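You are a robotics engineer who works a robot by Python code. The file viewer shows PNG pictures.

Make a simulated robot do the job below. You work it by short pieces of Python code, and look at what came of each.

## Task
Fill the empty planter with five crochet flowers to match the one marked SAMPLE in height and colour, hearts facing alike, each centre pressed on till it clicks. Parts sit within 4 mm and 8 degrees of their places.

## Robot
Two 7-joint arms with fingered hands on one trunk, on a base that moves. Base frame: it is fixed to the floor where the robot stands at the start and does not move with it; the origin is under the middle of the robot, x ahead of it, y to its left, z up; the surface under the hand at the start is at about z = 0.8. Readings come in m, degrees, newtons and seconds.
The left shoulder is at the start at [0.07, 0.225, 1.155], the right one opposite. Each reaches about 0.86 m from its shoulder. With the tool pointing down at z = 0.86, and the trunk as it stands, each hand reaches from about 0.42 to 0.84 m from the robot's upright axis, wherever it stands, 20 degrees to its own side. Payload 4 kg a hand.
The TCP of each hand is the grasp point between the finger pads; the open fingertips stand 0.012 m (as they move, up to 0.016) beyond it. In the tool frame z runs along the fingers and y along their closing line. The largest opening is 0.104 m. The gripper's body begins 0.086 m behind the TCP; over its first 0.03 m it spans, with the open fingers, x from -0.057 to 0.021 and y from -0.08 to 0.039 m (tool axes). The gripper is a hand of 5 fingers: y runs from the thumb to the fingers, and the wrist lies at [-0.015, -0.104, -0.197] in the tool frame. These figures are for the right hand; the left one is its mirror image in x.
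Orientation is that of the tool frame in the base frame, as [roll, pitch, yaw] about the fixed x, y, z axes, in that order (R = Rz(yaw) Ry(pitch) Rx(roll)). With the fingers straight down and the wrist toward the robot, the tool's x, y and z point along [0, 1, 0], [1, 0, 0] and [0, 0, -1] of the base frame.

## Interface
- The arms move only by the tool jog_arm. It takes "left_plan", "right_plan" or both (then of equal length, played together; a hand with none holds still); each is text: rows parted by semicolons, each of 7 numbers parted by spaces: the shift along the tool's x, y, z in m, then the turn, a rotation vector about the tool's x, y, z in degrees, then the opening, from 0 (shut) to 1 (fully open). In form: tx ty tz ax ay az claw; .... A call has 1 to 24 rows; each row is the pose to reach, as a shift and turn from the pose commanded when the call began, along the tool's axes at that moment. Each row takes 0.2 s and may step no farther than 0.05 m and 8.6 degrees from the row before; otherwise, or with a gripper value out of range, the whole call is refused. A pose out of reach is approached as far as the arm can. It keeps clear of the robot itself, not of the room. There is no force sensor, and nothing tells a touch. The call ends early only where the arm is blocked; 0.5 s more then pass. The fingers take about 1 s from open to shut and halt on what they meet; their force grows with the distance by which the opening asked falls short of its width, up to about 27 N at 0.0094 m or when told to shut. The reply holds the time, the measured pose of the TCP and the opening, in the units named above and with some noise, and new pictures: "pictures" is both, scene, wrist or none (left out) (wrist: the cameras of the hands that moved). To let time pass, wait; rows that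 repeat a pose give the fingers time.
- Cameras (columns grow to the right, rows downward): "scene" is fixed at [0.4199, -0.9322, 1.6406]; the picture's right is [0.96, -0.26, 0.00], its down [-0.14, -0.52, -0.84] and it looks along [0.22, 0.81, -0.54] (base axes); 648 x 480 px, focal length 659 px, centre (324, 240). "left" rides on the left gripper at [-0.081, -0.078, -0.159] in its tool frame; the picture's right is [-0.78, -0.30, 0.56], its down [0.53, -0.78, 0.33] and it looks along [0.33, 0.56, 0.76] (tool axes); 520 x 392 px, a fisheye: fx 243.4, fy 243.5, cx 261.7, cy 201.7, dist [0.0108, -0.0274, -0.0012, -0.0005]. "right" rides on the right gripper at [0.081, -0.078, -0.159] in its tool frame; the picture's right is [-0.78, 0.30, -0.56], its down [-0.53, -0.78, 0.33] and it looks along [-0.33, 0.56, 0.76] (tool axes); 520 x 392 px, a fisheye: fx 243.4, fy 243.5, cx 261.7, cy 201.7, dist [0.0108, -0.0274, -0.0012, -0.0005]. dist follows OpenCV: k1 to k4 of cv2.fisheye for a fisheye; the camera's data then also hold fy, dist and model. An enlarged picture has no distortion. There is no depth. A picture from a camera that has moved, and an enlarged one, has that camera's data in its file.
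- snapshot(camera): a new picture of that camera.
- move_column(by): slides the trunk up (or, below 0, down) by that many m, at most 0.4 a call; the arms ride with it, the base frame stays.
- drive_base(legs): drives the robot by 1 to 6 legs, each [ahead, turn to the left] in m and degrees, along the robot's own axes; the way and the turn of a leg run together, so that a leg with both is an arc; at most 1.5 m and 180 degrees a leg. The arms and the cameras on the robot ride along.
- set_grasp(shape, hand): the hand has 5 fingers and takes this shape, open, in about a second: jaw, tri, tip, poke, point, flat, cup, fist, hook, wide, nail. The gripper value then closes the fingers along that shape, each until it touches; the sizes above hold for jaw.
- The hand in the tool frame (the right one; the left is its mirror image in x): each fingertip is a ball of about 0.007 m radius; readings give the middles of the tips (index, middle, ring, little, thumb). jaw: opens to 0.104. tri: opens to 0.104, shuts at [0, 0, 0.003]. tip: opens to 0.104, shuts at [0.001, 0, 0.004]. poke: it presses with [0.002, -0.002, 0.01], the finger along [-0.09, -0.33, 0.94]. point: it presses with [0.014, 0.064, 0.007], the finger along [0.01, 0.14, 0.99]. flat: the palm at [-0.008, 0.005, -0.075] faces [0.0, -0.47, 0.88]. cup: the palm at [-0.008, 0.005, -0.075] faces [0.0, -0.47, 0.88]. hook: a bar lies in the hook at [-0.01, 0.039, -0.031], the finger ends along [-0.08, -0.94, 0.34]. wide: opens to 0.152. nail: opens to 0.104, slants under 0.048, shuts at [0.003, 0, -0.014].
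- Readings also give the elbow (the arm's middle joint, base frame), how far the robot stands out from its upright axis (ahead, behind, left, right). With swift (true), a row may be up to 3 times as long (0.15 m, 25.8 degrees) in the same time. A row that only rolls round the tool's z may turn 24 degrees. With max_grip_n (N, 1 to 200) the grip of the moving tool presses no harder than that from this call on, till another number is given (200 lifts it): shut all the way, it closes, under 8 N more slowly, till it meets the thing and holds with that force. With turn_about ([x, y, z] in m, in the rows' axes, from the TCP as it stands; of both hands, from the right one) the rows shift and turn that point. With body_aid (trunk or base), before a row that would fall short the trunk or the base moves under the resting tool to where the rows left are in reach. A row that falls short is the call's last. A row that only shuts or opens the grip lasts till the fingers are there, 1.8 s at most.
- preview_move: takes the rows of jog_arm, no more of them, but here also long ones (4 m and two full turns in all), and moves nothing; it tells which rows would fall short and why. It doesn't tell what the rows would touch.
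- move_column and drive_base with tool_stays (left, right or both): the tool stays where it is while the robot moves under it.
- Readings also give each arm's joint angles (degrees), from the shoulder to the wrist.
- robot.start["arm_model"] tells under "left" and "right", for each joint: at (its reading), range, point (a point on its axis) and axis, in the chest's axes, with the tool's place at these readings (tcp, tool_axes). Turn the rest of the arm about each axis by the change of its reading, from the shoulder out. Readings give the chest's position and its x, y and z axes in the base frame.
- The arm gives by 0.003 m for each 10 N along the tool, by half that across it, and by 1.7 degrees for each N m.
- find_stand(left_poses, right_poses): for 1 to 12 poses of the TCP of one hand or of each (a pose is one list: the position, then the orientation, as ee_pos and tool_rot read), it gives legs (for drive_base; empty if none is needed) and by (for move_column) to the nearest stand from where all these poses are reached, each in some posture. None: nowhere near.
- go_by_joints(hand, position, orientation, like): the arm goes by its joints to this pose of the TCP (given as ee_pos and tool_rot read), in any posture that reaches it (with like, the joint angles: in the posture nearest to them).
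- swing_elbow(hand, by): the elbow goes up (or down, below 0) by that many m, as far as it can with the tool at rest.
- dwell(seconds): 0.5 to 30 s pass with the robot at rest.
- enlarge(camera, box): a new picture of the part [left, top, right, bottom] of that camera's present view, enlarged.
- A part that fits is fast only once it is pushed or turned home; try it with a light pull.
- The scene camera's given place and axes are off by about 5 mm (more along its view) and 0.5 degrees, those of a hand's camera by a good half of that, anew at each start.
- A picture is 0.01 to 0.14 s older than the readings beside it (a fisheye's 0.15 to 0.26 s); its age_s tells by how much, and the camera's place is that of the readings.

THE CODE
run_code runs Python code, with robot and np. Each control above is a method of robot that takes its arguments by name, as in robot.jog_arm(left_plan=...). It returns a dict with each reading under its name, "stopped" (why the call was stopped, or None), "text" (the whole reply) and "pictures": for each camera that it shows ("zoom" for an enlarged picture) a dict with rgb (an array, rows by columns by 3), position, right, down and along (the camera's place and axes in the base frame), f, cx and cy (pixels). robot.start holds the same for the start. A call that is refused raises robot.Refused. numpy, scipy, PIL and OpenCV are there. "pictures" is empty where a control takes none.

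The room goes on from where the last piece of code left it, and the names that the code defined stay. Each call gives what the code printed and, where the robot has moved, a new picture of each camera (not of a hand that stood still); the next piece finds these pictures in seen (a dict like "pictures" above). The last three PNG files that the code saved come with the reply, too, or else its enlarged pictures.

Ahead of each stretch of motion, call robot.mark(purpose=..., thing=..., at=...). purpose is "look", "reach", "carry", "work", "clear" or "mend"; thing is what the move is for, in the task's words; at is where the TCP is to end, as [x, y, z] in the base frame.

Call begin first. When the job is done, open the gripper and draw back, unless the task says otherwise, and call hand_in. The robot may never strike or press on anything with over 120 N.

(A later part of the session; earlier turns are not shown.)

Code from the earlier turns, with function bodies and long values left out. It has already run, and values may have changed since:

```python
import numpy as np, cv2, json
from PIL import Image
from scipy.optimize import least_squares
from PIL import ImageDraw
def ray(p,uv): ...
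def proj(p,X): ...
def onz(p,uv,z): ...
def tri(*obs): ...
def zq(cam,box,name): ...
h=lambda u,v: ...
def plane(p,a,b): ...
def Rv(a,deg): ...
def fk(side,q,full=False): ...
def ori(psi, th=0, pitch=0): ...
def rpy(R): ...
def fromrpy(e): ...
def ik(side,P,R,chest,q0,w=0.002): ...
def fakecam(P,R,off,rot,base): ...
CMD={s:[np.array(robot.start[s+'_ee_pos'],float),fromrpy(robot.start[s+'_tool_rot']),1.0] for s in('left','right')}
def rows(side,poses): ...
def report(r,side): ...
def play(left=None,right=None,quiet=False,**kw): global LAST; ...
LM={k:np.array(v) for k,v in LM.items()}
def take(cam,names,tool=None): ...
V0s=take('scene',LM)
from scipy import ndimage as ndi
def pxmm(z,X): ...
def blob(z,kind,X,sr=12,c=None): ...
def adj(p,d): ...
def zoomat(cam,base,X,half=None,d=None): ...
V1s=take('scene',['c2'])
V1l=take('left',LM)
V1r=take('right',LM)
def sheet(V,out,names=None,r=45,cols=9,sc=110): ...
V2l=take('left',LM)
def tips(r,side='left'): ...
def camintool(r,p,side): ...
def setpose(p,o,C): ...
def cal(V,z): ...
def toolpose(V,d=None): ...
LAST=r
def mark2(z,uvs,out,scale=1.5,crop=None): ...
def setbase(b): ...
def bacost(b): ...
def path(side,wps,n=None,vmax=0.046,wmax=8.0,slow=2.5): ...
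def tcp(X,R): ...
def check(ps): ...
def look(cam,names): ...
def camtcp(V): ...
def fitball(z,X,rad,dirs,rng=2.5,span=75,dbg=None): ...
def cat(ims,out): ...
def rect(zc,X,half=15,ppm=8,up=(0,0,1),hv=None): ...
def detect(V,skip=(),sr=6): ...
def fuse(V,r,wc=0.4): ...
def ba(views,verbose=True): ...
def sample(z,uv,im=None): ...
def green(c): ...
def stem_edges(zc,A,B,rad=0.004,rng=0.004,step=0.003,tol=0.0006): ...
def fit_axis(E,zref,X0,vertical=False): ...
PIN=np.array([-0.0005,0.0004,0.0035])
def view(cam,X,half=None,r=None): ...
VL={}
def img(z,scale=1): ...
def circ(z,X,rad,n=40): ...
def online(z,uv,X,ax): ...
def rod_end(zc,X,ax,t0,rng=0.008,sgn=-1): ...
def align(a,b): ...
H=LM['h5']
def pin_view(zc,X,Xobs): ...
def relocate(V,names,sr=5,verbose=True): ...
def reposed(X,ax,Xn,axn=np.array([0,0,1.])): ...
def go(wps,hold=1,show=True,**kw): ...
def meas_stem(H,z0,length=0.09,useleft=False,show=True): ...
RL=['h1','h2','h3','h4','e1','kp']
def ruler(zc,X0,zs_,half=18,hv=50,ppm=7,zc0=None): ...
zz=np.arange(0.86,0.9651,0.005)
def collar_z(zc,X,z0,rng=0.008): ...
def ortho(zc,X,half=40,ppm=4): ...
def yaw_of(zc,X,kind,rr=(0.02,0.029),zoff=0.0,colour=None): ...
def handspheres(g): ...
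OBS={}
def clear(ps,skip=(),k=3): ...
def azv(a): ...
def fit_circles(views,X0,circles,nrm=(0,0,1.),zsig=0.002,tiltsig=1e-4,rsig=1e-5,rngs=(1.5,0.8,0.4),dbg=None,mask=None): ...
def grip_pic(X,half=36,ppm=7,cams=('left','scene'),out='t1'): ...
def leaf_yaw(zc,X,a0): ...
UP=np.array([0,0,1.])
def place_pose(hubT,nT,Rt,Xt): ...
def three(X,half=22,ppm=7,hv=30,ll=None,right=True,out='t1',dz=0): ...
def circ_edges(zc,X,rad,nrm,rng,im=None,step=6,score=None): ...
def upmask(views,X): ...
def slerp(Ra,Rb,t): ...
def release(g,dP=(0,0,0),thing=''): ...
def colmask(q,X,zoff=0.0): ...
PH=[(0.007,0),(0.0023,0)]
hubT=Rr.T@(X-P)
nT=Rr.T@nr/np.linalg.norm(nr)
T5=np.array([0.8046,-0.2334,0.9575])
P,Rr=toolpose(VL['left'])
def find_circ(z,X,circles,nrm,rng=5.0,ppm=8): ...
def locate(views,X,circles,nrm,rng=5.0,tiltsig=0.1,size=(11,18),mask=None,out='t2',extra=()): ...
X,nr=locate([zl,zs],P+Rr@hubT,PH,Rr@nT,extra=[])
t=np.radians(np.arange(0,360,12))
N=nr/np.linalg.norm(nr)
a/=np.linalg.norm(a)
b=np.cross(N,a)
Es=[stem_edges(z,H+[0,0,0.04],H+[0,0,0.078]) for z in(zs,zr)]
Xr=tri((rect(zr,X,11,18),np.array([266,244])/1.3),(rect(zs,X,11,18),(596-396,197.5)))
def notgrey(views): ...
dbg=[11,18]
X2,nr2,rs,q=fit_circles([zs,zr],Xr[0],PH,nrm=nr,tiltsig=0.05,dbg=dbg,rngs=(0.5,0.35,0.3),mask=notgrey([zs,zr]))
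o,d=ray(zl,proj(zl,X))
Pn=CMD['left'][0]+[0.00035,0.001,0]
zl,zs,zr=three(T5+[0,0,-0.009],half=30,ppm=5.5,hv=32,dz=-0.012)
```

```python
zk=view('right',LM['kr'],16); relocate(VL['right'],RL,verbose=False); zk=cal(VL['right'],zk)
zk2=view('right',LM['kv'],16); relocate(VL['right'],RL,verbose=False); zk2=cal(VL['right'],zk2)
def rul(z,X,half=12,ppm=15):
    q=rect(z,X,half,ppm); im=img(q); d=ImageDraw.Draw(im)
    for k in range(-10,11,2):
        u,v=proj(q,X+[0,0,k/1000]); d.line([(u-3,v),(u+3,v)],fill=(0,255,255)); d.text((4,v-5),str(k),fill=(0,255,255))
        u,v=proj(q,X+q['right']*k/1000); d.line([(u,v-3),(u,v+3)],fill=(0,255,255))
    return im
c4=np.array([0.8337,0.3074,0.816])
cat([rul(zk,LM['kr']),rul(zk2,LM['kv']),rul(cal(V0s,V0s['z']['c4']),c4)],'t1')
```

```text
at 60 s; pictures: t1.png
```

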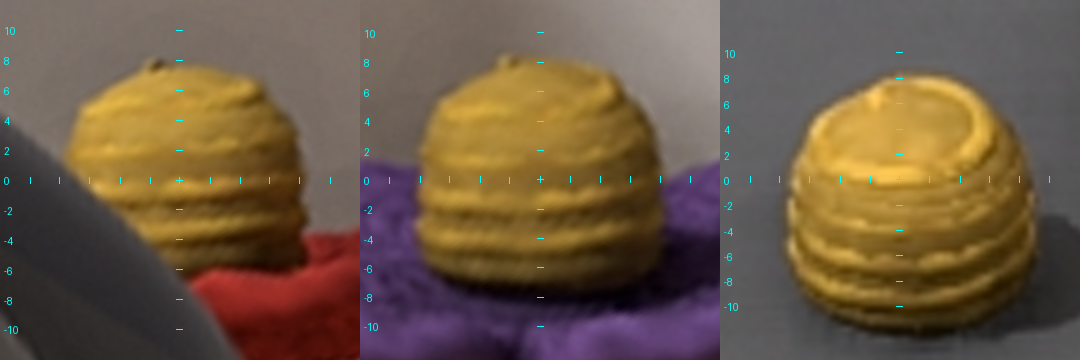

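```python
PROF=np.array([(0,7.3),(1,7.9),(3,8.25),(6,8.15),(8,7.85),(10,7.2),(11.5,6.3),(12.7,4.9),(13.6,2.7),(14,0)])*1e-3
def yellow(c):
    R,G,B=c[...,0]+3,c[...,1]+3,c[...,2]+3
    return np.clip((0.52-B/G)/0.1+0.5,0,1)*np.clip((G/R-0.5)/0.08,0,1)*np.clip((1.02-G/R)/0.08,0,1)
def dome_support(X,ax,n):
    a=n@ax; l=n-a*ax; s=np.linalg.norm(l); j=np.argmax(a*PROF[:,0]+s*PROF[:,1]); return X+ax*PROF[j,0]+l/max(s,1e-9)*PROF[j,1]
def finger_spheres(P,R,T):
    S=[]
    for t,d,r_ in((T[0],np.array([-0.002,0.006,-0.017]),0.0068),(T[4],np.array([0,-0.013,-0.017]),0.008)):
        for k in np.linspace(0,1.6,7): S.append([*(P+R@(np.array(t)+d*k)),r_+(0.0025 if k>0.7 else 0)])
    return np.array(S)
def fit_dome(views,X0,ax0=(0,0,1.),tiltsig=1e-4,zsig=0.003,excl=None,rngs=(2.0,0.9,0.6),size=(13,14),out='t2',gain=1.0,ythr=0.3):
    X=np.array(X0,float); X0=X.copy(); nr=np.array(ax0,float)/ax0[2]; n0=nr.copy()
    ims=[ndi.gaussian_filter(z['rgb'].astype(float),(.8,.8,0)) for z in views]
    for rng in rngs:
        ax=nr/np.linalg.norm(nr); E=[]
        for vi,(z,im) in enumerate(zip(views,ims)):
            o=z['position']; w=X+0.006*ax-o; w/=np.linalg.norm(w); a=np.cross(w,UP); a/=np.linalg.norm(a); b=np.cross(w,a)
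            for t in np.radians(np.arange(0,360,6)):
                n=np.cos(t)*a+np.sin(t)*b; p=dome_support(X,ax,n); p=X+0.006*ax+(p-X-0.006*ax)
                if excl is not None:
                    d=(p-o)/np.linalg.norm(p-o); v=excl[:,:3]-o; al=v@d; la=np.linalg.norm(v-np.outer(al,d),axis=1)
                    if((la<excl[:,3]+0.0008)&(al-np.sqrt(np.maximum((excl[:,3]+0.0008)**2-la**2,0))<np.linalg.norm(p-o)+0.001)).any(): continue
                ss=np.arange(-rng-0.7,rng+0.7,0.05)*1e-3; c=sample(z,proj(z,p+np.outer(ss,n)),im); y=yellow(c)
                ch=(c+10)/(c+10).sum(1,keepdims=True); g=np.linalg.norm(np.gradient(ch,axis=0),axis=1)*np.sqrt(c.sum(1)+10)
                k=14; sc=np.array([g[j]*(y[j-k:j-4].mean()>ythr)*(y[j+5:j+k].mean()<0.75*y[j-k:j-4].mean()) for j in range(k,len(ss)-k)])
                if sc.max()>0: j=sc.argmax()+k; E.append((vi,n,p+ss[j]*n))
        def f(x):
            ax=np.r_[x[3:5],1]; ax/=np.linalg.norm(ax); e=np.array([(dome_support(x[:3],ax,n)-p)@n for vi,n,p in E])/0.0002
            return np.r_[np.sign(e)*np.sqrt(np.log1p(e*e)),(x[2]-X0[2])/zsig,(x[3:5]-n0[:2])/tiltsig]
        s=least_squares(f,np.r_[X,nr[:2]],x_scale=[1e-3]*3+[.1,.1]); X=s.x[:3]; nr=np.r_[s.x[3:5],1]
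    if out:
        o_=[]; ax=nr/np.linalg.norm(nr)
        for vi,z in enumerate(views):
            q=rect(z,X+0.006*ax,*size); q['rgb']=np.clip(q['rgb']*gain,0,255).astype(np.uint8)
            im=mark2(q,[proj(q,dome_support(X,ax,np.cos(t)*q['right']+np.sin(t)*q['down'])) for t in np.radians(np.arange(0,360,8))],None,1); d=ImageDraw.Draw(im)
            for v_,n,p in E:
                if v_==vi: u,v=proj(q,p); d.point([(u,v),(u-1,v),(u,v-1),(u-1,v-1)],fill=(255,0,255))
            o_.append(im)
        cat(o_,out)
    return X,nr,[sum(e[0]==i for e in E) for i in range(len(views))],round(float(np.mean(np.abs(s.fun[:-3])<0.85)),2)
CEN={}
for n,vs in(('c1',(V1l,V2l)),('c2',(V1s,V1l)),('c3',(V1l,V1r)),('c4',(V0s,V1l)),('c5',(V0s,V1l))):
    X0=np.array([*LM[n][:2],0.8094])
    if n=='c1': X0=onz(cal(V1l,V1l['z'][n]),blob(cal(V1l,V1l['z'][n]),'c',LM[n],10)[1],0.8155)-[0,0,0.0061]
    res=fit_dome([cal(V,V['z'][n]) for V in vs],X0,zsig=0.0003,rngs=(3,1.2,0.7),out='t2' if n=='c2' else None); CEN[n]=res[0]; print(n,res)
    OBS[n]=(*CEN[n][:2],0.0085,0.8,0.824)
for n in CEN:
    for psi in(-20,0,20,45,70,95):
        R=ori(psi,15); print(n,psi,end=' '); clear([(tcp(CEN[n]+[0,0,0.008],R),R,0.29)],skip=(n,'mat'),k=2)
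```

```text
c1 (array([0.7119, 0.5861, 0.8089]), array([-0.,  0.,  1.]), [60, 48], 0.71)
c2 (array([0.7766, 0.5563, 0.8084]), array([0., 0., 1.]), [60, 60], 0.67)
c3 (array([0.8743, 0.486 , 0.8088]), array([0., 0., 1.]), [60, 40], 0.64)
c4 (array([0.8343, 0.3071, 0.8084]), array([-0., -0.,  1.]), [60, 60], 0.79)
c5 (array([0.5131, 0.3112, 0.8083]), array([ 0., -0.,  1.]), [60, 60], 0.57)
c1 -20 clearance mm [('mat', np.float64(16.0), 0), ('peg1', np.float64(18.6), 0)]
c1 0 clearance mm [('peg1', np.float64(12.0), 0), ('mat', np.float64(16.0), 0)]
c1 20 clearance mm [('peg1', np.float64(4.6), 0), ('mat', np.float64(16.0), 0)]
c1 45 clearance mm [('peg1', np.float64(-5.3), 0), ('mat', np.float64(16.0), 0)]
c1 70 clearance mm [('peg1', np.float64(-12.7), 0), ('mat', np.float64(16.0), 0)]
c1 95 clearance mm [('peg1', np.float64(-6.7), 0), ('mat', np.float64(16.0), 0)]
c2 -20 clearance mm [('sock1', np.float64(-4.5), 0), ('mat', np.float64(15.5), 0)]
c2 0 clearance mm [('sock1', np.float64(-1.4), 0), ('mat', np.float64(15.5), 0)]
c2 20 clearance mm [('sock1', np.float64(-3.2), 0), ('mat', np.float64(15.5), 0)]
c2 45 clearance mm [('sock1', np.float64(-3.5), 0), ('mat', np.float64(15.5), 0)]
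c2 70 clearance mm [('sock1', np.float64(7.1), 0), ('mat', np.float64(15.5), 0)]
c2 95 clearance mm [('s2', np.float64(10.7), 0), ('peg1', np.float64(14.2), 0)]
c3 -20 clearance mm [('wall', np.float64(-13.4), 0), ('sock2', np.float64(-0.7), 0)]
c3 0 clearance mm [('s2', np.float64(-10.9), 0), ('sock2', np.float64(-4.5), 0)]
c3 20 clearance mm [('s2', np.float64(-18.7), 0), ('sock2', np.float64(0.5), 0)]
c3 45 clearance mm [('s2', np.float64(-16.4), 0), ('s3', np.float64(-15.1), 0)]
c3 70 clearance mm [('s3', np.float64(-20.8), 0), ('s2', np.float64(-11.1), 0)]
c3 95 clearance mm [('s3', np.float64(-31.7), 0), ('s2', np.float64(-12.8), 0)]
c4 -20 clearance mm [('s4', np.float64(-12.9), 0), ('sock4', np.float64(-4.5), 0)]
c4 0 clearance mm [('s4', np.float64(-17.4), 0), ('sock4', np.float64(-8.8), 0)]
c4 20 clearance mm [('sock4', np.float64(-12.7), 0), ('s4', np.float64(-12.0), 0)]
c4 45 clearance mm [('sock4', np.float64(-3.6), 0), ('s4', np.float64(1.4), 0)]
c4 70 clearance mm [('sock4', np.float64(7.5), 0), ('s4', np.float64(12.5), 0)]
c4 95 clearance mm [('s5', np.float64(-19.0), 0), ('L4', np.float64(10.5), 0)]
c5 -20 clearance mm [('mat', np.float64(15.4), 0), ('white', np.float64(40.8), 0)]
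c5 0 clearance mm [('mat', np.float64(15.4), 0), ('white', np.float64(54.2), 0)]
c5 20 clearance mm [('mat', np.float64(15.4), 0), ('white', np.float64(61.0), 0)]
c5 45 clearance mm [('mat', np.float64(15.4), 0), ('white', np.float64(67.5), 0)]
c5 70 clearance mm [('mat', np.float64(15.4), 0), ('white', np.float64(80.6), 0)]
c5 95 clearance mm [('mat', np.float64(15.4), 0), ('white', np.float64(92.9), 0)]
at 60 s; pictures: t2.png
```

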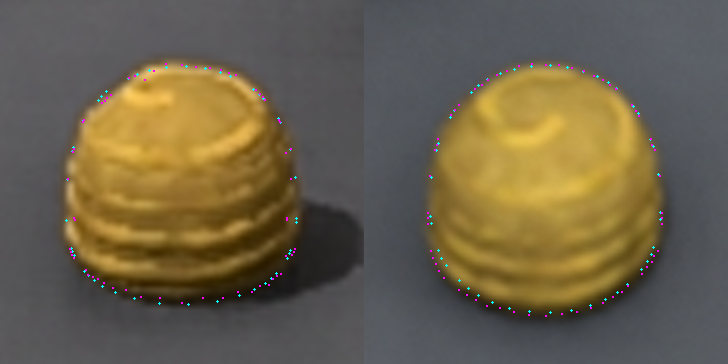

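```python
release(0.6,thing='purple petals')
P0,R0,_=CMD['left']; P0=P0.copy(); OBS['f5']=(H[0],H[1],0.03,0.8,0.952)
R=ori(-8,15); C=CEN['c1'].copy(); C[2]=0.809; G=C+[0,0,0.0105]; Pg=tcp(G,R)
ps=path('left',[(P0+[-0.002,0.006,0.025],R0,0.6,0.025),([0.72,0.1,0.97],slerp(R0,R,0.4),0.45),(Pg+[-0.005,-0.03,0.065],R,0.3),(Pg,R,0.3,0.035)],vmax=0.048); check(ps); clear(ps,skip=('c1',))
robot.mark(purpose='reach',thing='centre',at=Pg.round(3).tolist())
r=play(left=ps+ps[-1:]); print(r['left_fingertips'][0],r['left_fingertips'][4])
zl=view('left',G,34); relocate(VL['left'],['p1','p2','p3','s2','s3','s4','s5']); zl=cal(VL['left'],zl); zs=view('scene',G)
f5s=view('scene',H+[0,0,0.06]); f5r=view('right',H+[0,0,0.06],36); relocate(VL['right'],RL,verbose=False); f5r=cal(VL['right'],f5r)
cat([img(rect(zl,G,32,7)),img(rect(zs,G,32,7))],'t1'); cat([ruler(f5s,H,zz,half=36,ppm=5),ruler(f5r,H,zz,half=36,ppm=5)],'t2')
```

```text
27 every row is in reach
every row is in reach
clearance mm [('f5', np.float64(1.0), 0), ('peg1', np.float64(13.0), 24), ('mat', np.float64(18.6), 26)]
left t=65.0 pos [0.7136 0.2378 0.962 ] err mm [-0.4  0.6  0.6] rot err [-0.13  0.07  0.1 ] gap 0.0424 elbow [0.3841, 0.5321, 1.1496] q [87.4, 71.7, -89.5, 120.0, 66.3, -52.7, 63.0] stopped None
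left t=68.5 pos [0.7113 0.5887 0.8241] err mm [-0.4  1.1  1.3] rot err [-0.01 -0.1  -0.07] gap 0.0314 elbow [0.3564, 0.5417, 1.1189] q [67.1, 75.8, -89.6, 55.3, 138.2, -48.2, -46.9] stopped None
[0.0, 0.0235, 0.0045] [0.0003, -0.0247, 0.0024]
no landmarks
at 69 s; pictures: scene, left, t1.png, t2.png
```

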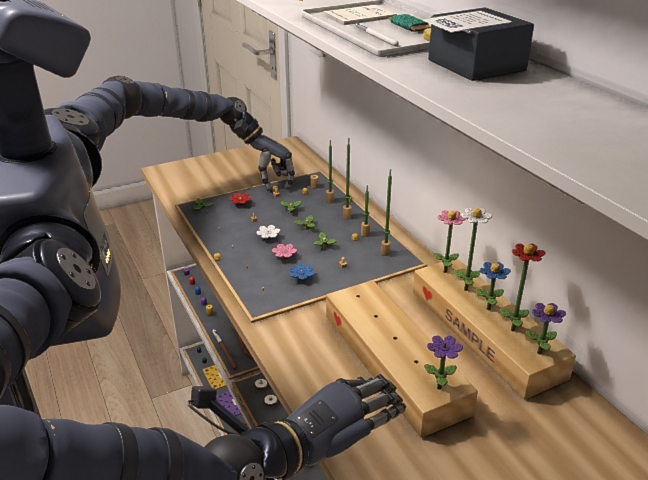

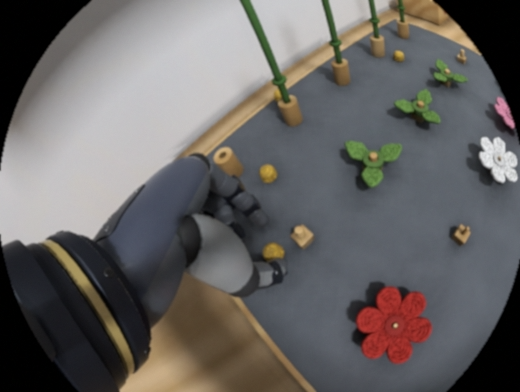

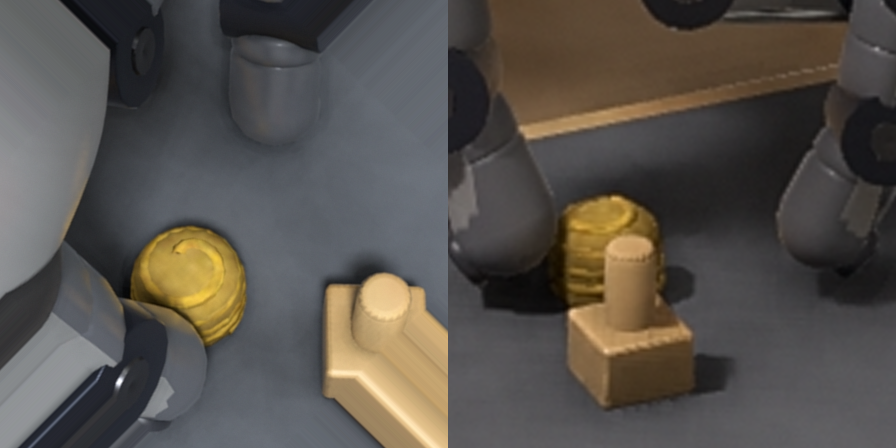

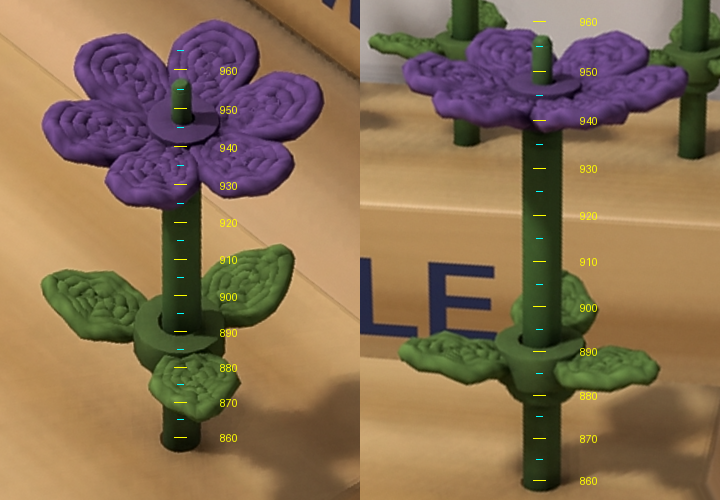

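```python
X0=tri((rect(zl,G,32,7),(189,285)),(rect(zs,G,32,7),(608-448,250)))[0]-[0,0,0.006]; print(X0)
P,Rr=toolpose(VL['left']); ex=finger_spheres(P,Rr,r['left_fingertips'])
res=fit_dome([zl,zs],np.r_[X0[:2],0.809],zsig=0.0005,excl=ex,out='t2'); print(res,P+Rr@PIN)
cat([img(rect(cal(V0s,V0s['z']['c1']),G,32,5)),img(rect(zs,G,32,5)),img(rect(cal(V1l,V1l['z']['c1']),G,32,5))],'t1')
```

```text
[0.7033 0.5892 0.8086]
(array([0.7038, 0.5892, 0.8084]), array([0., 0., 1.]), [45, 40], 0.41) [0.7116 0.5864 0.8203]
at 69 s; pictures: t2.png, t1.png
```

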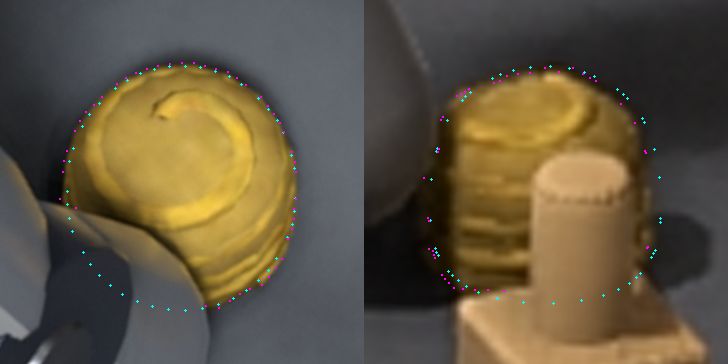

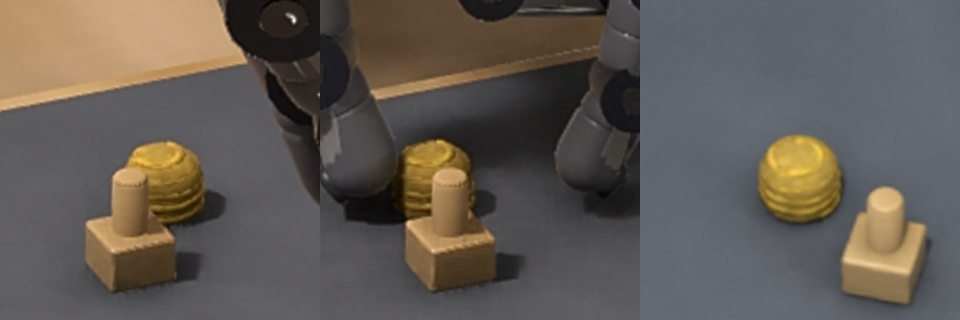

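```python
import os,glob
print(sorted(os.listdir('.'))[:80])
ims=[]
for n,V in(('c2',V1s),('c4',V0s),('c5',V0s),('c3',V0s)):
    c=CEN[n]+[0,0,0.006]; ims.append(np.vstack([rect(cal(V,V['z'][n]),c,20,5)['rgb'],rect(view('scene',c),c,20,5)['rgb']]))
Image.fromarray(np.hstack(ims)).save('t1.png')
```

```text
['.link', '.mark', '.new', '.shown', 'a1.png', 'a2.png', 'a3.png', 'b1.png', 'b2.png', 'b3.png', 'full_left.png', 'full_right.png', 'full_scene.png', 'now.json', 'pics', 'printed.txt', 'sh_l.png', 'sh_r.png', 'sh_s.png', 't1.png', 't2.png', 't3.png', 'z1.png', 'z2.png', 'z3.png', 'z4.png', 'z5.png', 'z6.png', 'z_mat.png', 'z_sample.png', 'z_stems.png']
at 69 s; pictures: t1.png
```

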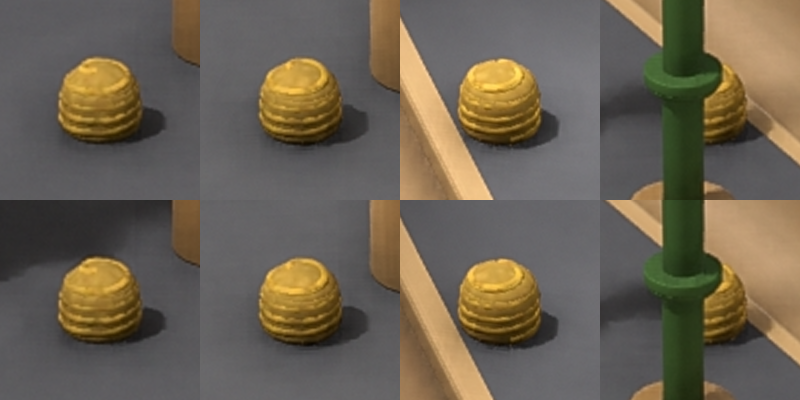

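```python
fs=sorted(glob.glob('pics/*scene*.png'),key=os.path.getmtime); print(len(fs),fs[-8:])
if fs:
    cat([Image.open(f).crop((262,176,294,204)).resize((160,140),Image.BICUBIC) for f in fs[-6:]],'t1')
```

```text
30 ['pics/025_scene.png', 'pics/298_scene.png', 'pics/149_scene.png', 'pics/222_scene.png', 'pics/277_scene.png', 'pics/314_scene.png', 'pics/203_scene.png', 'pics/407_scene.png']
at 69 s; pictures: t1.png
```

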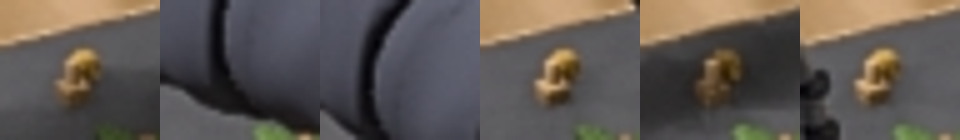

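```python
fs=sorted(glob.glob('pics/*scene*.png')); print(fs[-8:])
cat([Image.open(f).crop((262,176,294,204)).resize((160,140),Image.BICUBIC) for f in fs[-6:]],'t1')
```

```text
['pics/373_scene.png', 'pics/392_scene.png', 'pics/407_scene.png', 'pics/412_scene.png', 'pics/417_scene.png', 'pics/450_scene.png', 'pics/470_scene.png', 'pics/504_scene.png']
at 69 s; pictures: t1.png
```

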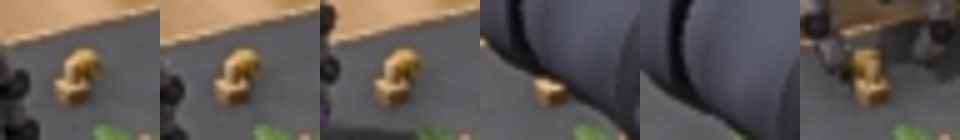

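```python
def yel2(c): return np.clip(np.minimum(c[...,1],c[...,0])-1.55*c[...,2],0,None)
def fit_dome(views,X0,ax0=(0,0,1.),tiltsig=1e-4,zsig=0.003,excl=None,rngs=(2.0,0.9,0.6),size=(13,14),out='t2',gain=1.0,skip=None):
    X=np.array(X0,float); X0=X.copy(); nr=np.array(ax0,float)/ax0[2]; n0=nr.copy()
    ims=[ndi.gaussian_filter(z['rgb'].astype(float),(.8,.8,0)) for z in views]
    for rng in rngs:
        ax=nr/np.linalg.norm(nr); E=[]
        for vi,(z,im) in enumerate(zip(views,ims)):
            o=z['position']; w=X+0.006*ax-o; w/=np.linalg.norm(w); a=np.cross(w,UP); a/=np.linalg.norm(a); b=np.cross(w,a)
            for td in np.arange(0,360,6):
                if skip and skip(vi,td): continue
                t=np.radians(td); n=np.cos(t)*a+np.sin(t)*b; p=dome_support(X,ax,n)
                if excl is not None:
                    d=(p-o)/np.linalg.norm(p-o); v=excl[:,:3]-o; al=v@d; la=np.linalg.norm(v-np.outer(al,d),axis=1)
                    if((la<excl[:,3]+0.001)&(al-np.sqrt(np.maximum((excl[:,3]+0.001)**2-la**2,0))<np.linalg.norm(p-o)+0.001)).any(): continue
                ss=np.arange(-rng-0.9,rng+0.9,0.05)*1e-3; c=sample(z,proj(z,p+np.outer(ss,n)),im); y=yel2(c); k=18; best=None
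                g=np.linalg.norm(np.gradient(c,axis=0),axis=1)
                for j in range(k,len(ss)-k):
                    i_,o_=y[j-k:j-5].mean(),y[j+7:j+k].mean()
                    if i_>4 and o_<0.3*i_ and(best is None or g[j]>g[best]): best=j
                if best: E.append((vi,n,p+ss[best]*n))
        def f(x):
            ax=np.r_[x[3:5],1]; ax/=np.linalg.norm(ax); e=np.array([(dome_support(x[:3],ax,n)-p)@n for vi,n,p in E])/0.0002
            return np.r_[np.sign(e)*np.sqrt(np.log1p(e*e)),(x[2]-X0[2])/zsig,(x[3:5]-n0[:2])/tiltsig]
        s=least_squares(f,np.r_[X,nr[:2]],x_scale=[1e-3]*3+[.1,.1]); X=s.x[:3]; nr=np.r_[s.x[3:5],1]
    if out:
        o_=[]; ax=nr/np.linalg.norm(nr)
        for vi,z in enumerate(views):
            q=rect(z,X+0.006*ax,*size); q['rgb']=np.clip(q['rgb']*gain,0,255).astype(np.uint8)
            im=mark2(q,[proj(q,dome_support(X,ax,np.cos(t)*q['right']+np.sin(t)*q['down'])) for t in np.radians(np.arange(0,360,8))],None,1); d=ImageDraw.Draw(im)
            for v_,n,p in E:
                if v_==vi: u,v=proj(q,p); d.point([(u,v),(u-1,v),(u,v-1),(u-1,v-1)],fill=(255,0,255))
            o_.append(im)
        cat(o_,out)
    return X,nr,[sum(e[0]==i for e in E) for i in range(len(views))],round(float(np.mean(np.abs(s.fun[:-3])<0.85)),2)
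res=fit_dome([zl,zs],np.r_[X0[:2],0.809],zsig=0.0005,excl=ex,out='t2',skip=lambda vi,t:vi==1 and 20<t<110); print(res,P+Rr@PIN)
for n,vs in(('c2',(V1s,V1l)),('c3',(V1l,V1r)),('c4',(V0s,V1l)),('c5',(V0s,V1l))):
    rs_=fit_dome([cal(V,V['z'][n]) for V in vs],np.r_[CEN[n][:2],0.809],zsig=0.001,rngs=(1.2,0.7),out=None); CEN[n]=rs_[0]; print(n,rs_)
```

```text
(array([0.7039, 0.5893, 0.8078]), array([ 0., -0.,  1.]), [44, 44], 0.5) [0.7116 0.5864 0.8203]
c2 (array([0.7766, 0.5566, 0.8083]), array([ 0., -0.,  1.]), [60, 60], 0.49)
c3 (array([0.8753, 0.4863, 0.8084]), array([0., 0., 1.]), [60, 60], 0.53)
c4 (array([0.8345, 0.3071, 0.8083]), array([-0., -0.,  1.]), [60, 60], 0.49)
c5 (array([0.5131, 0.3112, 0.8083]), array([-0., -0.,  1.]), [60, 60], 0.56)
at 69 s; pictures: t2.png
```

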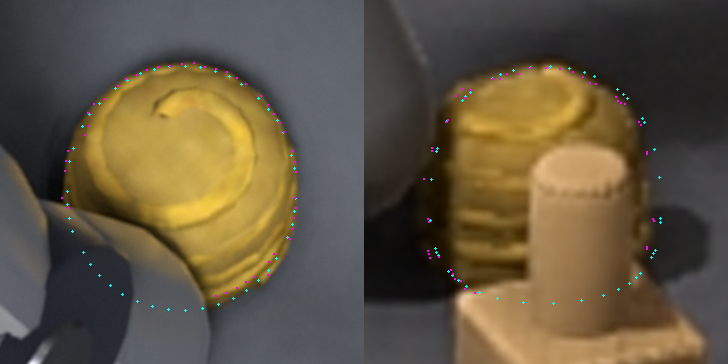

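```python
G=np.array([0.7038,0.5893,0.8169]); Pn=CMD['left'][0]+G-(P+Rr@PIN); R=CMD['left'][1]
robot.mark(purpose='reach',thing='centre',at=Pn.round(3).tolist())
ps=path('left',[(Pn,R,0.3,0.005)],slow=1.5)
r=play(left=ps+[(Pn,R,0.07),(Pn,R,0.07)],max_grip_n=6); print(r['left_fingertips'])
zl,zs=grip_pic(G,half=25,ppm=10)
```

```text
left t=70.4 pos [0.7023 0.5912 0.8196] err mm [-1.6  0.8  0.2] rot err [-0.01 -0.1  -0.07] gap 0.0173 elbow [0.3514, 0.5435, 1.1206] q [66.0, 76.8, -89.2, 56.0, 139.1, -48.0, -47.9] stopped None
[[-0.0005, 0.0133, 0.0032], [0.0087, -0.0036, -0.0534], [0.0249, -0.0071, -0.0605], [0.0367, -0.0074, -0.0677], [0.0007, -0.0144, 0.0019]]
at 70 s; pictures: scene, left, t1.png
```

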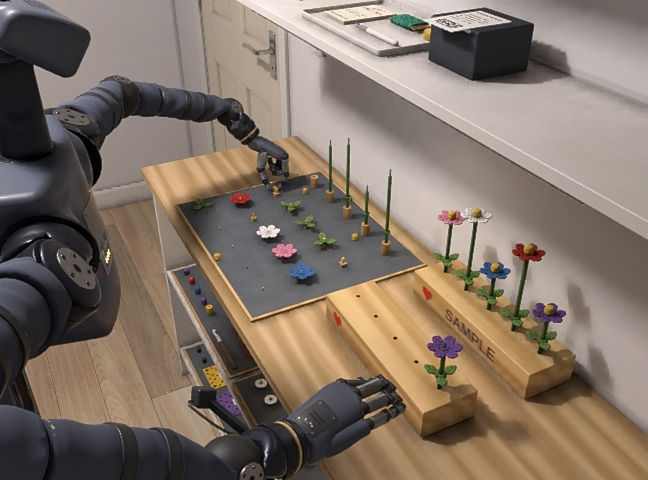

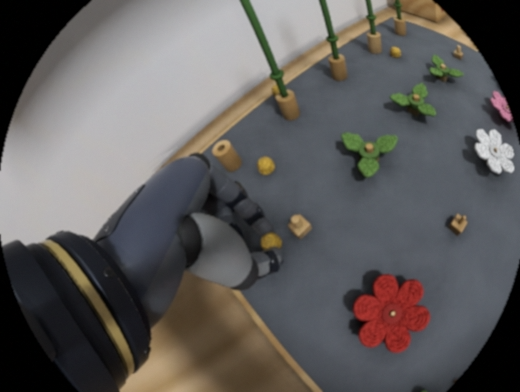

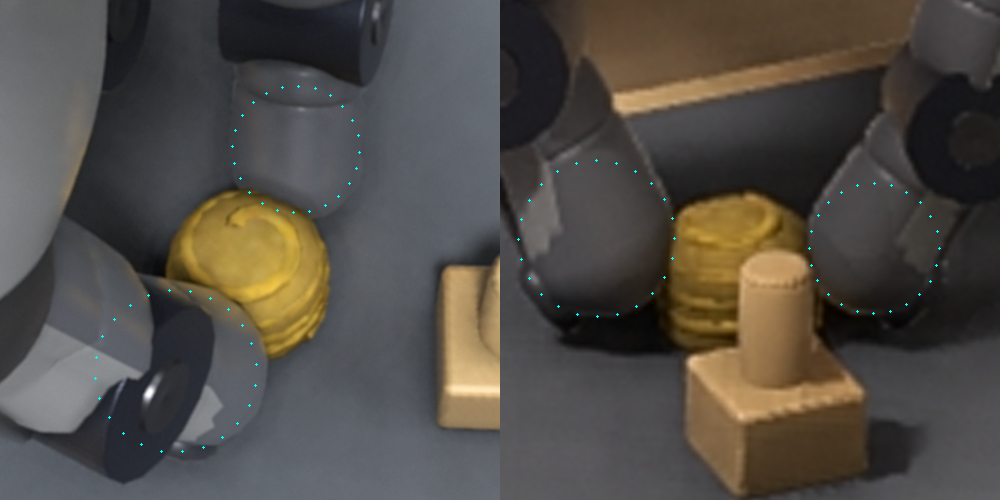

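```python
P0=CMD['left'][0].copy(); zl0=zl; zs0=zs; V_0=VL['left']
robot.mark(purpose='carry',thing='centre',at=(P0+[0,-0.02,0.07]).round(3).tolist())
r=go([(P0+[0,0,0.025],None,None,0.015),(P0+[0,-0.025,0.075],None,None,0.035)])
G2=G+[0,-0.025,0.075]
zl,zs=grip_pic(G2,half=25,ppm=10)
P,Rr=toolpose(VL['left']); ex=finger_spheres(P,Rr,r['left_fingertips'])
res=fit_dome([zl,zs],G2-[0,0,0.0084],zsig=0.003,tiltsig=0.1,excl=ex,out='t2'); print(res,np.degrees(res[1][:2]),Rr.T@(res[0]-P)*1000)
```

```text
left t=71.9 pos [0.7034 0.566  0.8951] err mm [-0.5  0.6  0.7] rot err [ 0.09 -0.11  0.03] gap 0.0173 elbow [0.3202, 0.549, 1.1432] q [74.6, 83.2, -86.3, 69.1, 124.9, -51.6, -31.8] stopped None
  tips [-0.0005, 0.0133, 0.0032] [0.0007, -0.0144, 0.0019]
(array([0.703 , 0.5638, 0.8828]), array([-0.0201,  0.0836,  1.    ]), [33, 45], 0.67) [-1.1542  4.7896] [ 1.6185 -0.4668 12.2601]
at 72 s; pictures: scene, left, t1.png, t2.png
```

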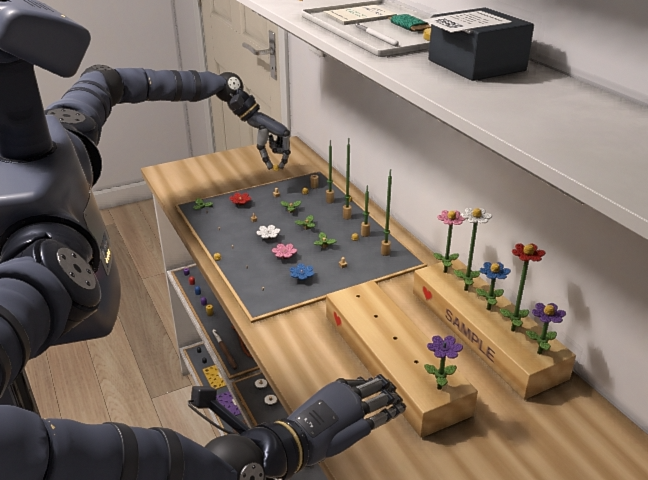

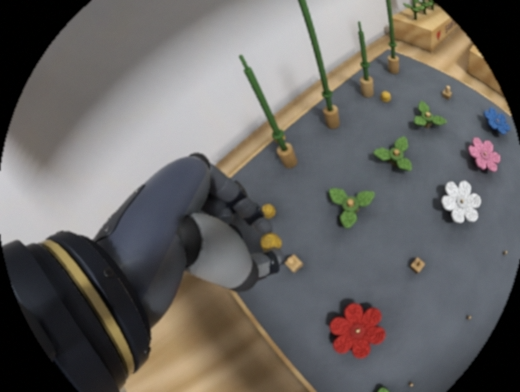

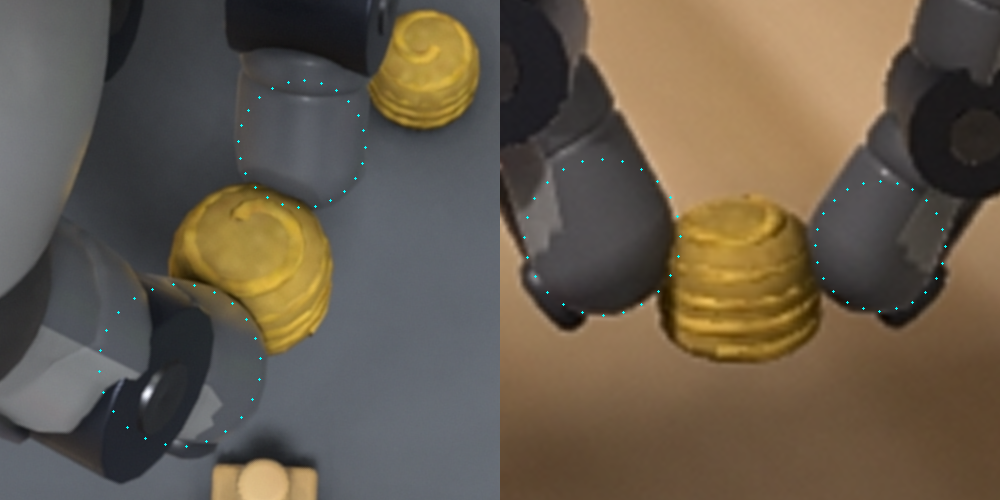

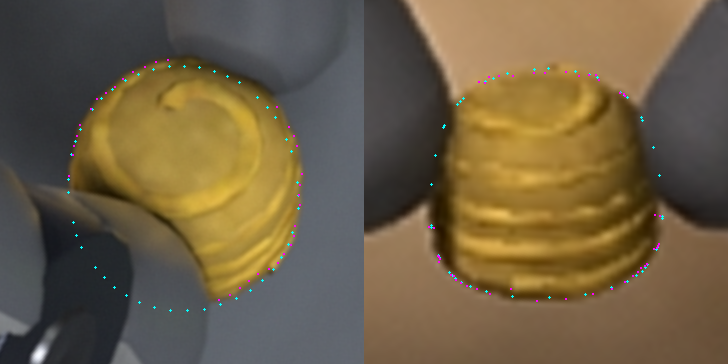

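```python
nr=np.array([-0.012,0.06,1]); hubT=Rr.T@(res[0]-P); nT=Rr.T@nr/np.linalg.norm(nr)
def tip_of(zs_,zr_,Hh,ztop):
    Es=[stem_edges(z,np.r_[Hh[:2],0.905],np.r_[Hh[:2],ztop-0.04],rng=0.004) for z in(zs_,zr_)]
    Et=[stem_edges(z,np.r_[Hh[:2],ztop-0.007],np.r_[Hh[:2],ztop-0.0025],rad=0.002,step=0.0005,rng=0.004) for z in(zs_,zr_)]
    X,ax,rms=fit_axis(sum(Es+Et,[]),ztop,Hh); print('tip',X,'lean',np.degrees(ax[:2]).round(2),[len(e) for e in Es+Et],'rms %.2f'%rms); return X,ax
T5,ax5=tip_of(f5s,f5r,H,0.9572)
Pt,Rt=place_pose(hubT,nT,ori(-18,15),T5+[0,0,0.004])
R0=CMD['left'][1]
ps=path('left',[([0.70,0.40,0.96],slerp(R0,Rt,0.2),None),(Pt+[-0.012,0.06,0.02],Rt,None),(Pt,Rt,None,0.025)],vmax=0.048); check(ps); clear(ps,skip=('c1',))
OBS.pop('c1')
robot.mark(purpose='carry',thing='centre',at=Pt.round(3).tolist())
r=play(left=ps+ps[-1:]); print(r['left_fingertips'][0],r['left_fingertips'][4])
zl,zs,zr=three(T5+[0,0,0.005],half=20,ppm=8,hv=24)
P,Rr=toolpose(VL['left']); ex=finger_spheres(P,Rr,r['left_fingertips'])
res=fit_dome([zl,zs,zr],P+Rr@hubT,ax0=Rr@nT,zsig=0.003,tiltsig=0.05,excl=ex,out='t2',size=(12,13),rngs=(2.5,1.2,0.6),gain=1.5); print((res[0]-T5)*1000,np.degrees(res[1][:2]),res[2:],Rr.T@(res[0]-P)*1000)
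```

```text
tip [ 0.8043 -0.2337  0.9572] lean [-0.05 -0.  ] [4, 4, 10, 10] rms 0.04
23 every row is in reach
clearance mm [('f5', np.float64(10.8), 22), ('peg1', np.float64(63.3), 0), ('s2', np.float64(69.9), 2)]
left t=76.9 pos [ 0.8052 -0.2323  0.9771] err mm [-0.1  0.8  3.6] rot err [-0.01  0.15  0.21] gap 0.0101 elbow [0.5761, 0.118, 1.1604] q [90.4, -14.8, -88.4, 50.1, 67.9, -60.3, 56.6] stopped None
[-0.0009, 0.0118, 0.0041] [-0.0001, -0.0128, 0.0025]
left d [ 0.25 -0.13 -0.8  -0.01 -0.04 -0.05] {'h2': 0.09, 'h3': 0.06, 'h4': 0.19, 'kv': 2.42, 'kr': 0.96}
[-0.7445 -0.4465  3.212 ] [ 6.6422 -1.7044] ([27, 39, 30], 0.48) [ 2.1297 -0.018  15.2185]
at 77 s; pictures: scene, left, t1.png, t2.png
```

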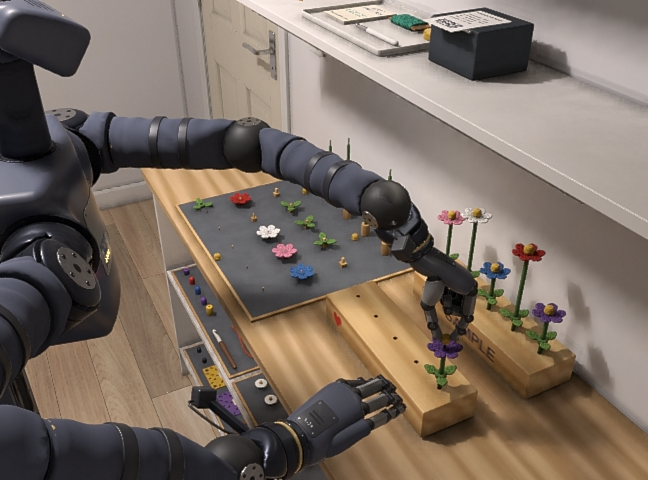

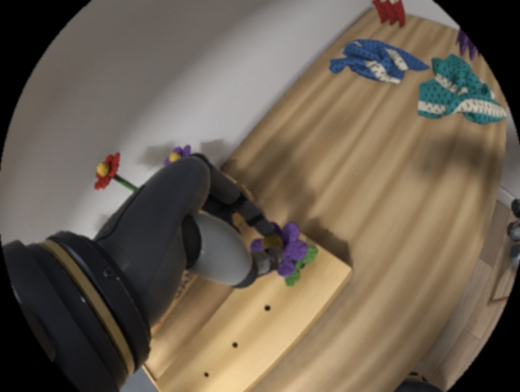

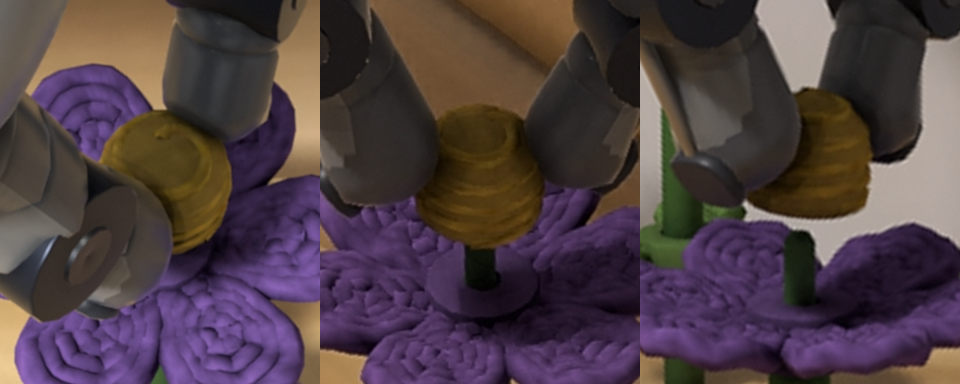

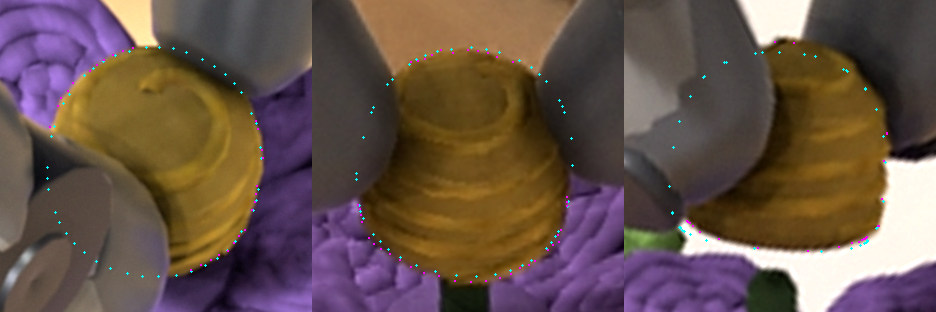

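```python
X=res[0]; ax=np.array([np.radians(4.5),np.radians(-2.2),1])
Pn,Rn=reposed(X,ax,T5+[0,0,0.002])
robot.mark(purpose='carry',thing='centre',at=(Pn-[0,0,0.009]).round(3).tolist())
r=go([(Pn,Rn,None,0.002),(Pn-[0,0,0.009],Rn,None,0.004)],slow=1.5)
zl,zs,zr=three(T5+[0,0,-0.003],half=20,ppm=8,hv=24)
P,Rr=toolpose(VL['left']); ex=finger_spheres(P,Rr,r['left_fingertips'])
res=fit_dome([zl,zs,zr],T5-[0,0,0.007],zsig=0.003,tiltsig=0.05,excl=ex,out='t2',size=(12,13),rngs=(2.5,1.2,0.6),gain=1.5); print((res[0]-T5)*1000,np.degrees(res[1][:2]),res[2:],Rr.T@(res[0]-P)*1000)
```

```text
left t=78.0 pos [ 0.805  -0.2329  0.9655] err mm [ 0.  -0.7  2.1] rot err [-0.13  0.15 -0.04] gap 0.0101 elbow [0.5811, 0.1434, 1.1571] q [90.5, -11.2, -92.5, 58.1, 62.6, -55.4, 64.8] stopped None
  tips [-0.0009, 0.0118, 0.0041] [-0.0001, -0.0128, 0.0025]
left d [ 0.6  -0.44 -1.82  0.06 -0.   -0.02] {'h2': 0.03, 'h3': 0.07, 'h4': 0.04, 'kr': 0.9}
[-0.3054 -0.641  -6.2683] [ 1.6702 -1.7794] ([27, 39, 26], 0.67) [ 2.1775 -0.3932 14.8677]
at 78 s; pictures: scene, left, t1.png, t2.png
```

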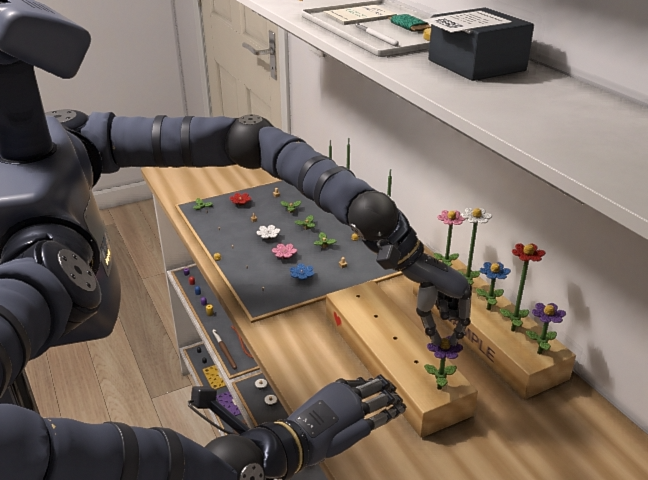

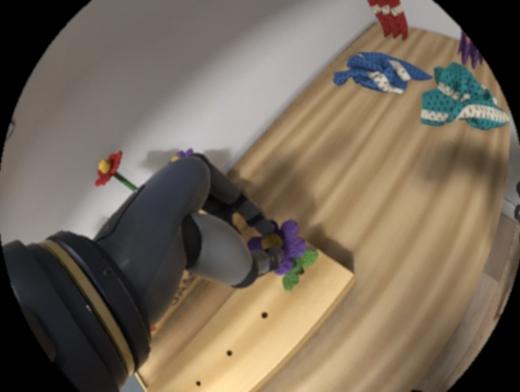

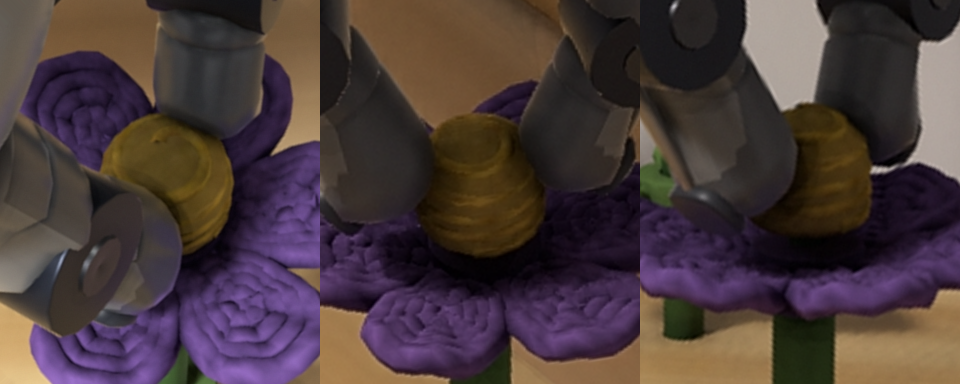

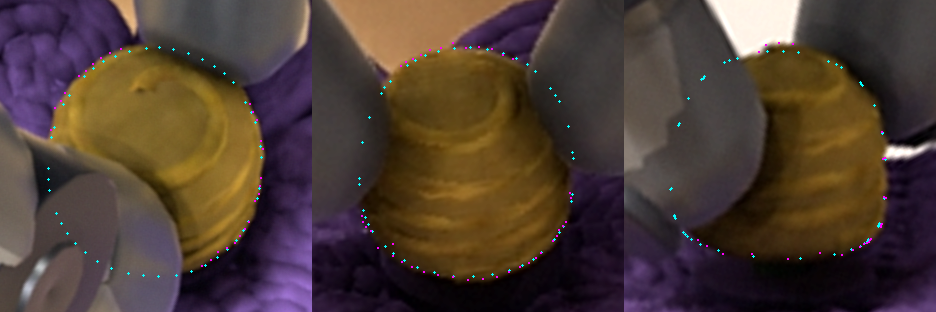

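```python
P0=CMD['left'][0].copy()
robot.mark(purpose='work',thing='centre',at=(P0-[0,0,0.007]).round(3).tolist())
r=go([(P0+[0.0002,0.0004,-0.007],None,None,0.002)],slow=1.5,max_grip_n=10)
def cen_state(Tt,dz=-0.009,out='t2',ll=None):
    zl,zs,zr=three(Tt+[0,0,-0.005],half=20,ppm=8,hv=24,ll=ll)
    P,Rr=toolpose(VL['left']); ex=finger_spheres(P,Rr,LAST['left_fingertips'])
    res=fit_dome([zl,zs,zr],Tt+[0,0,dz],zsig=0.003,tiltsig=0.05,excl=ex,out=out,size=(12,13),rngs=(2.5,1.2,0.6),gain=1.5); print('centre mouth - tip mm',((res[0]-Tt)*1000).round(2),'lean',np.degrees(res[1][:2]).round(1),res[2:],'in tool',(Rr.T@(res[0]-P)*1000).round(1))
    return res,(zl,zs,zr)
res,zz3=cen_state(T5); print(r['text'][:400])
```

```text
left t=79.7 pos [ 0.8039 -0.2322  0.9634] err mm [-1.3 -0.4  7. ] rot err [-0.32 -0.1   0.02] gap 0.01 elbow [0.5838, 0.1416, 1.1535] q [90.0, -11.1, -92.7, 58.3, 62.0, -55.0, 65.1] stopped None
  tips [-0.0012, 0.0116, 0.004] [-0.001, -0.0132, 0.0029]
left d [ 0.71 -0.59 -0.92 -0.03  0.01  0.01] {'h2': 0.08, 'h3': 0.04, 'h4': 0.17, 'kv': 2.41, 'kr': 1.52}
centre mouth - tip mm [-1.23 -0.5  -9.05] lean [3.9 0. ] ([25, 34, 24], 0.67) in tool [ 1.1 -0.6 12.8]
time: 79.7
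left_ee_pos: [0.8039, -0.2322, 0.9634]
left_tool_rot: [175.9, 12.5, 71.2]
left_finger_gap: 0.01
left_shape: tip
left_fingertips: [[-0.0012, 0.0116, 0.004], [0.0095, -0.0035, -0.058], [0.025, -0.0041, -0.0645], [0.0368, -0.0052, -0.0702], [-0.001, -0.0132, 0.0029]]
left_joint angles: [90.0, -11.1, -92.7, 58.3, 62.0, -55.0, 65.1]
left_elbow: [0.5838, 0.1416, 1.1535]
right_ee_pos: [0.6105,
at 80 s; pictures: scene, left, t1.png, t2.png
```

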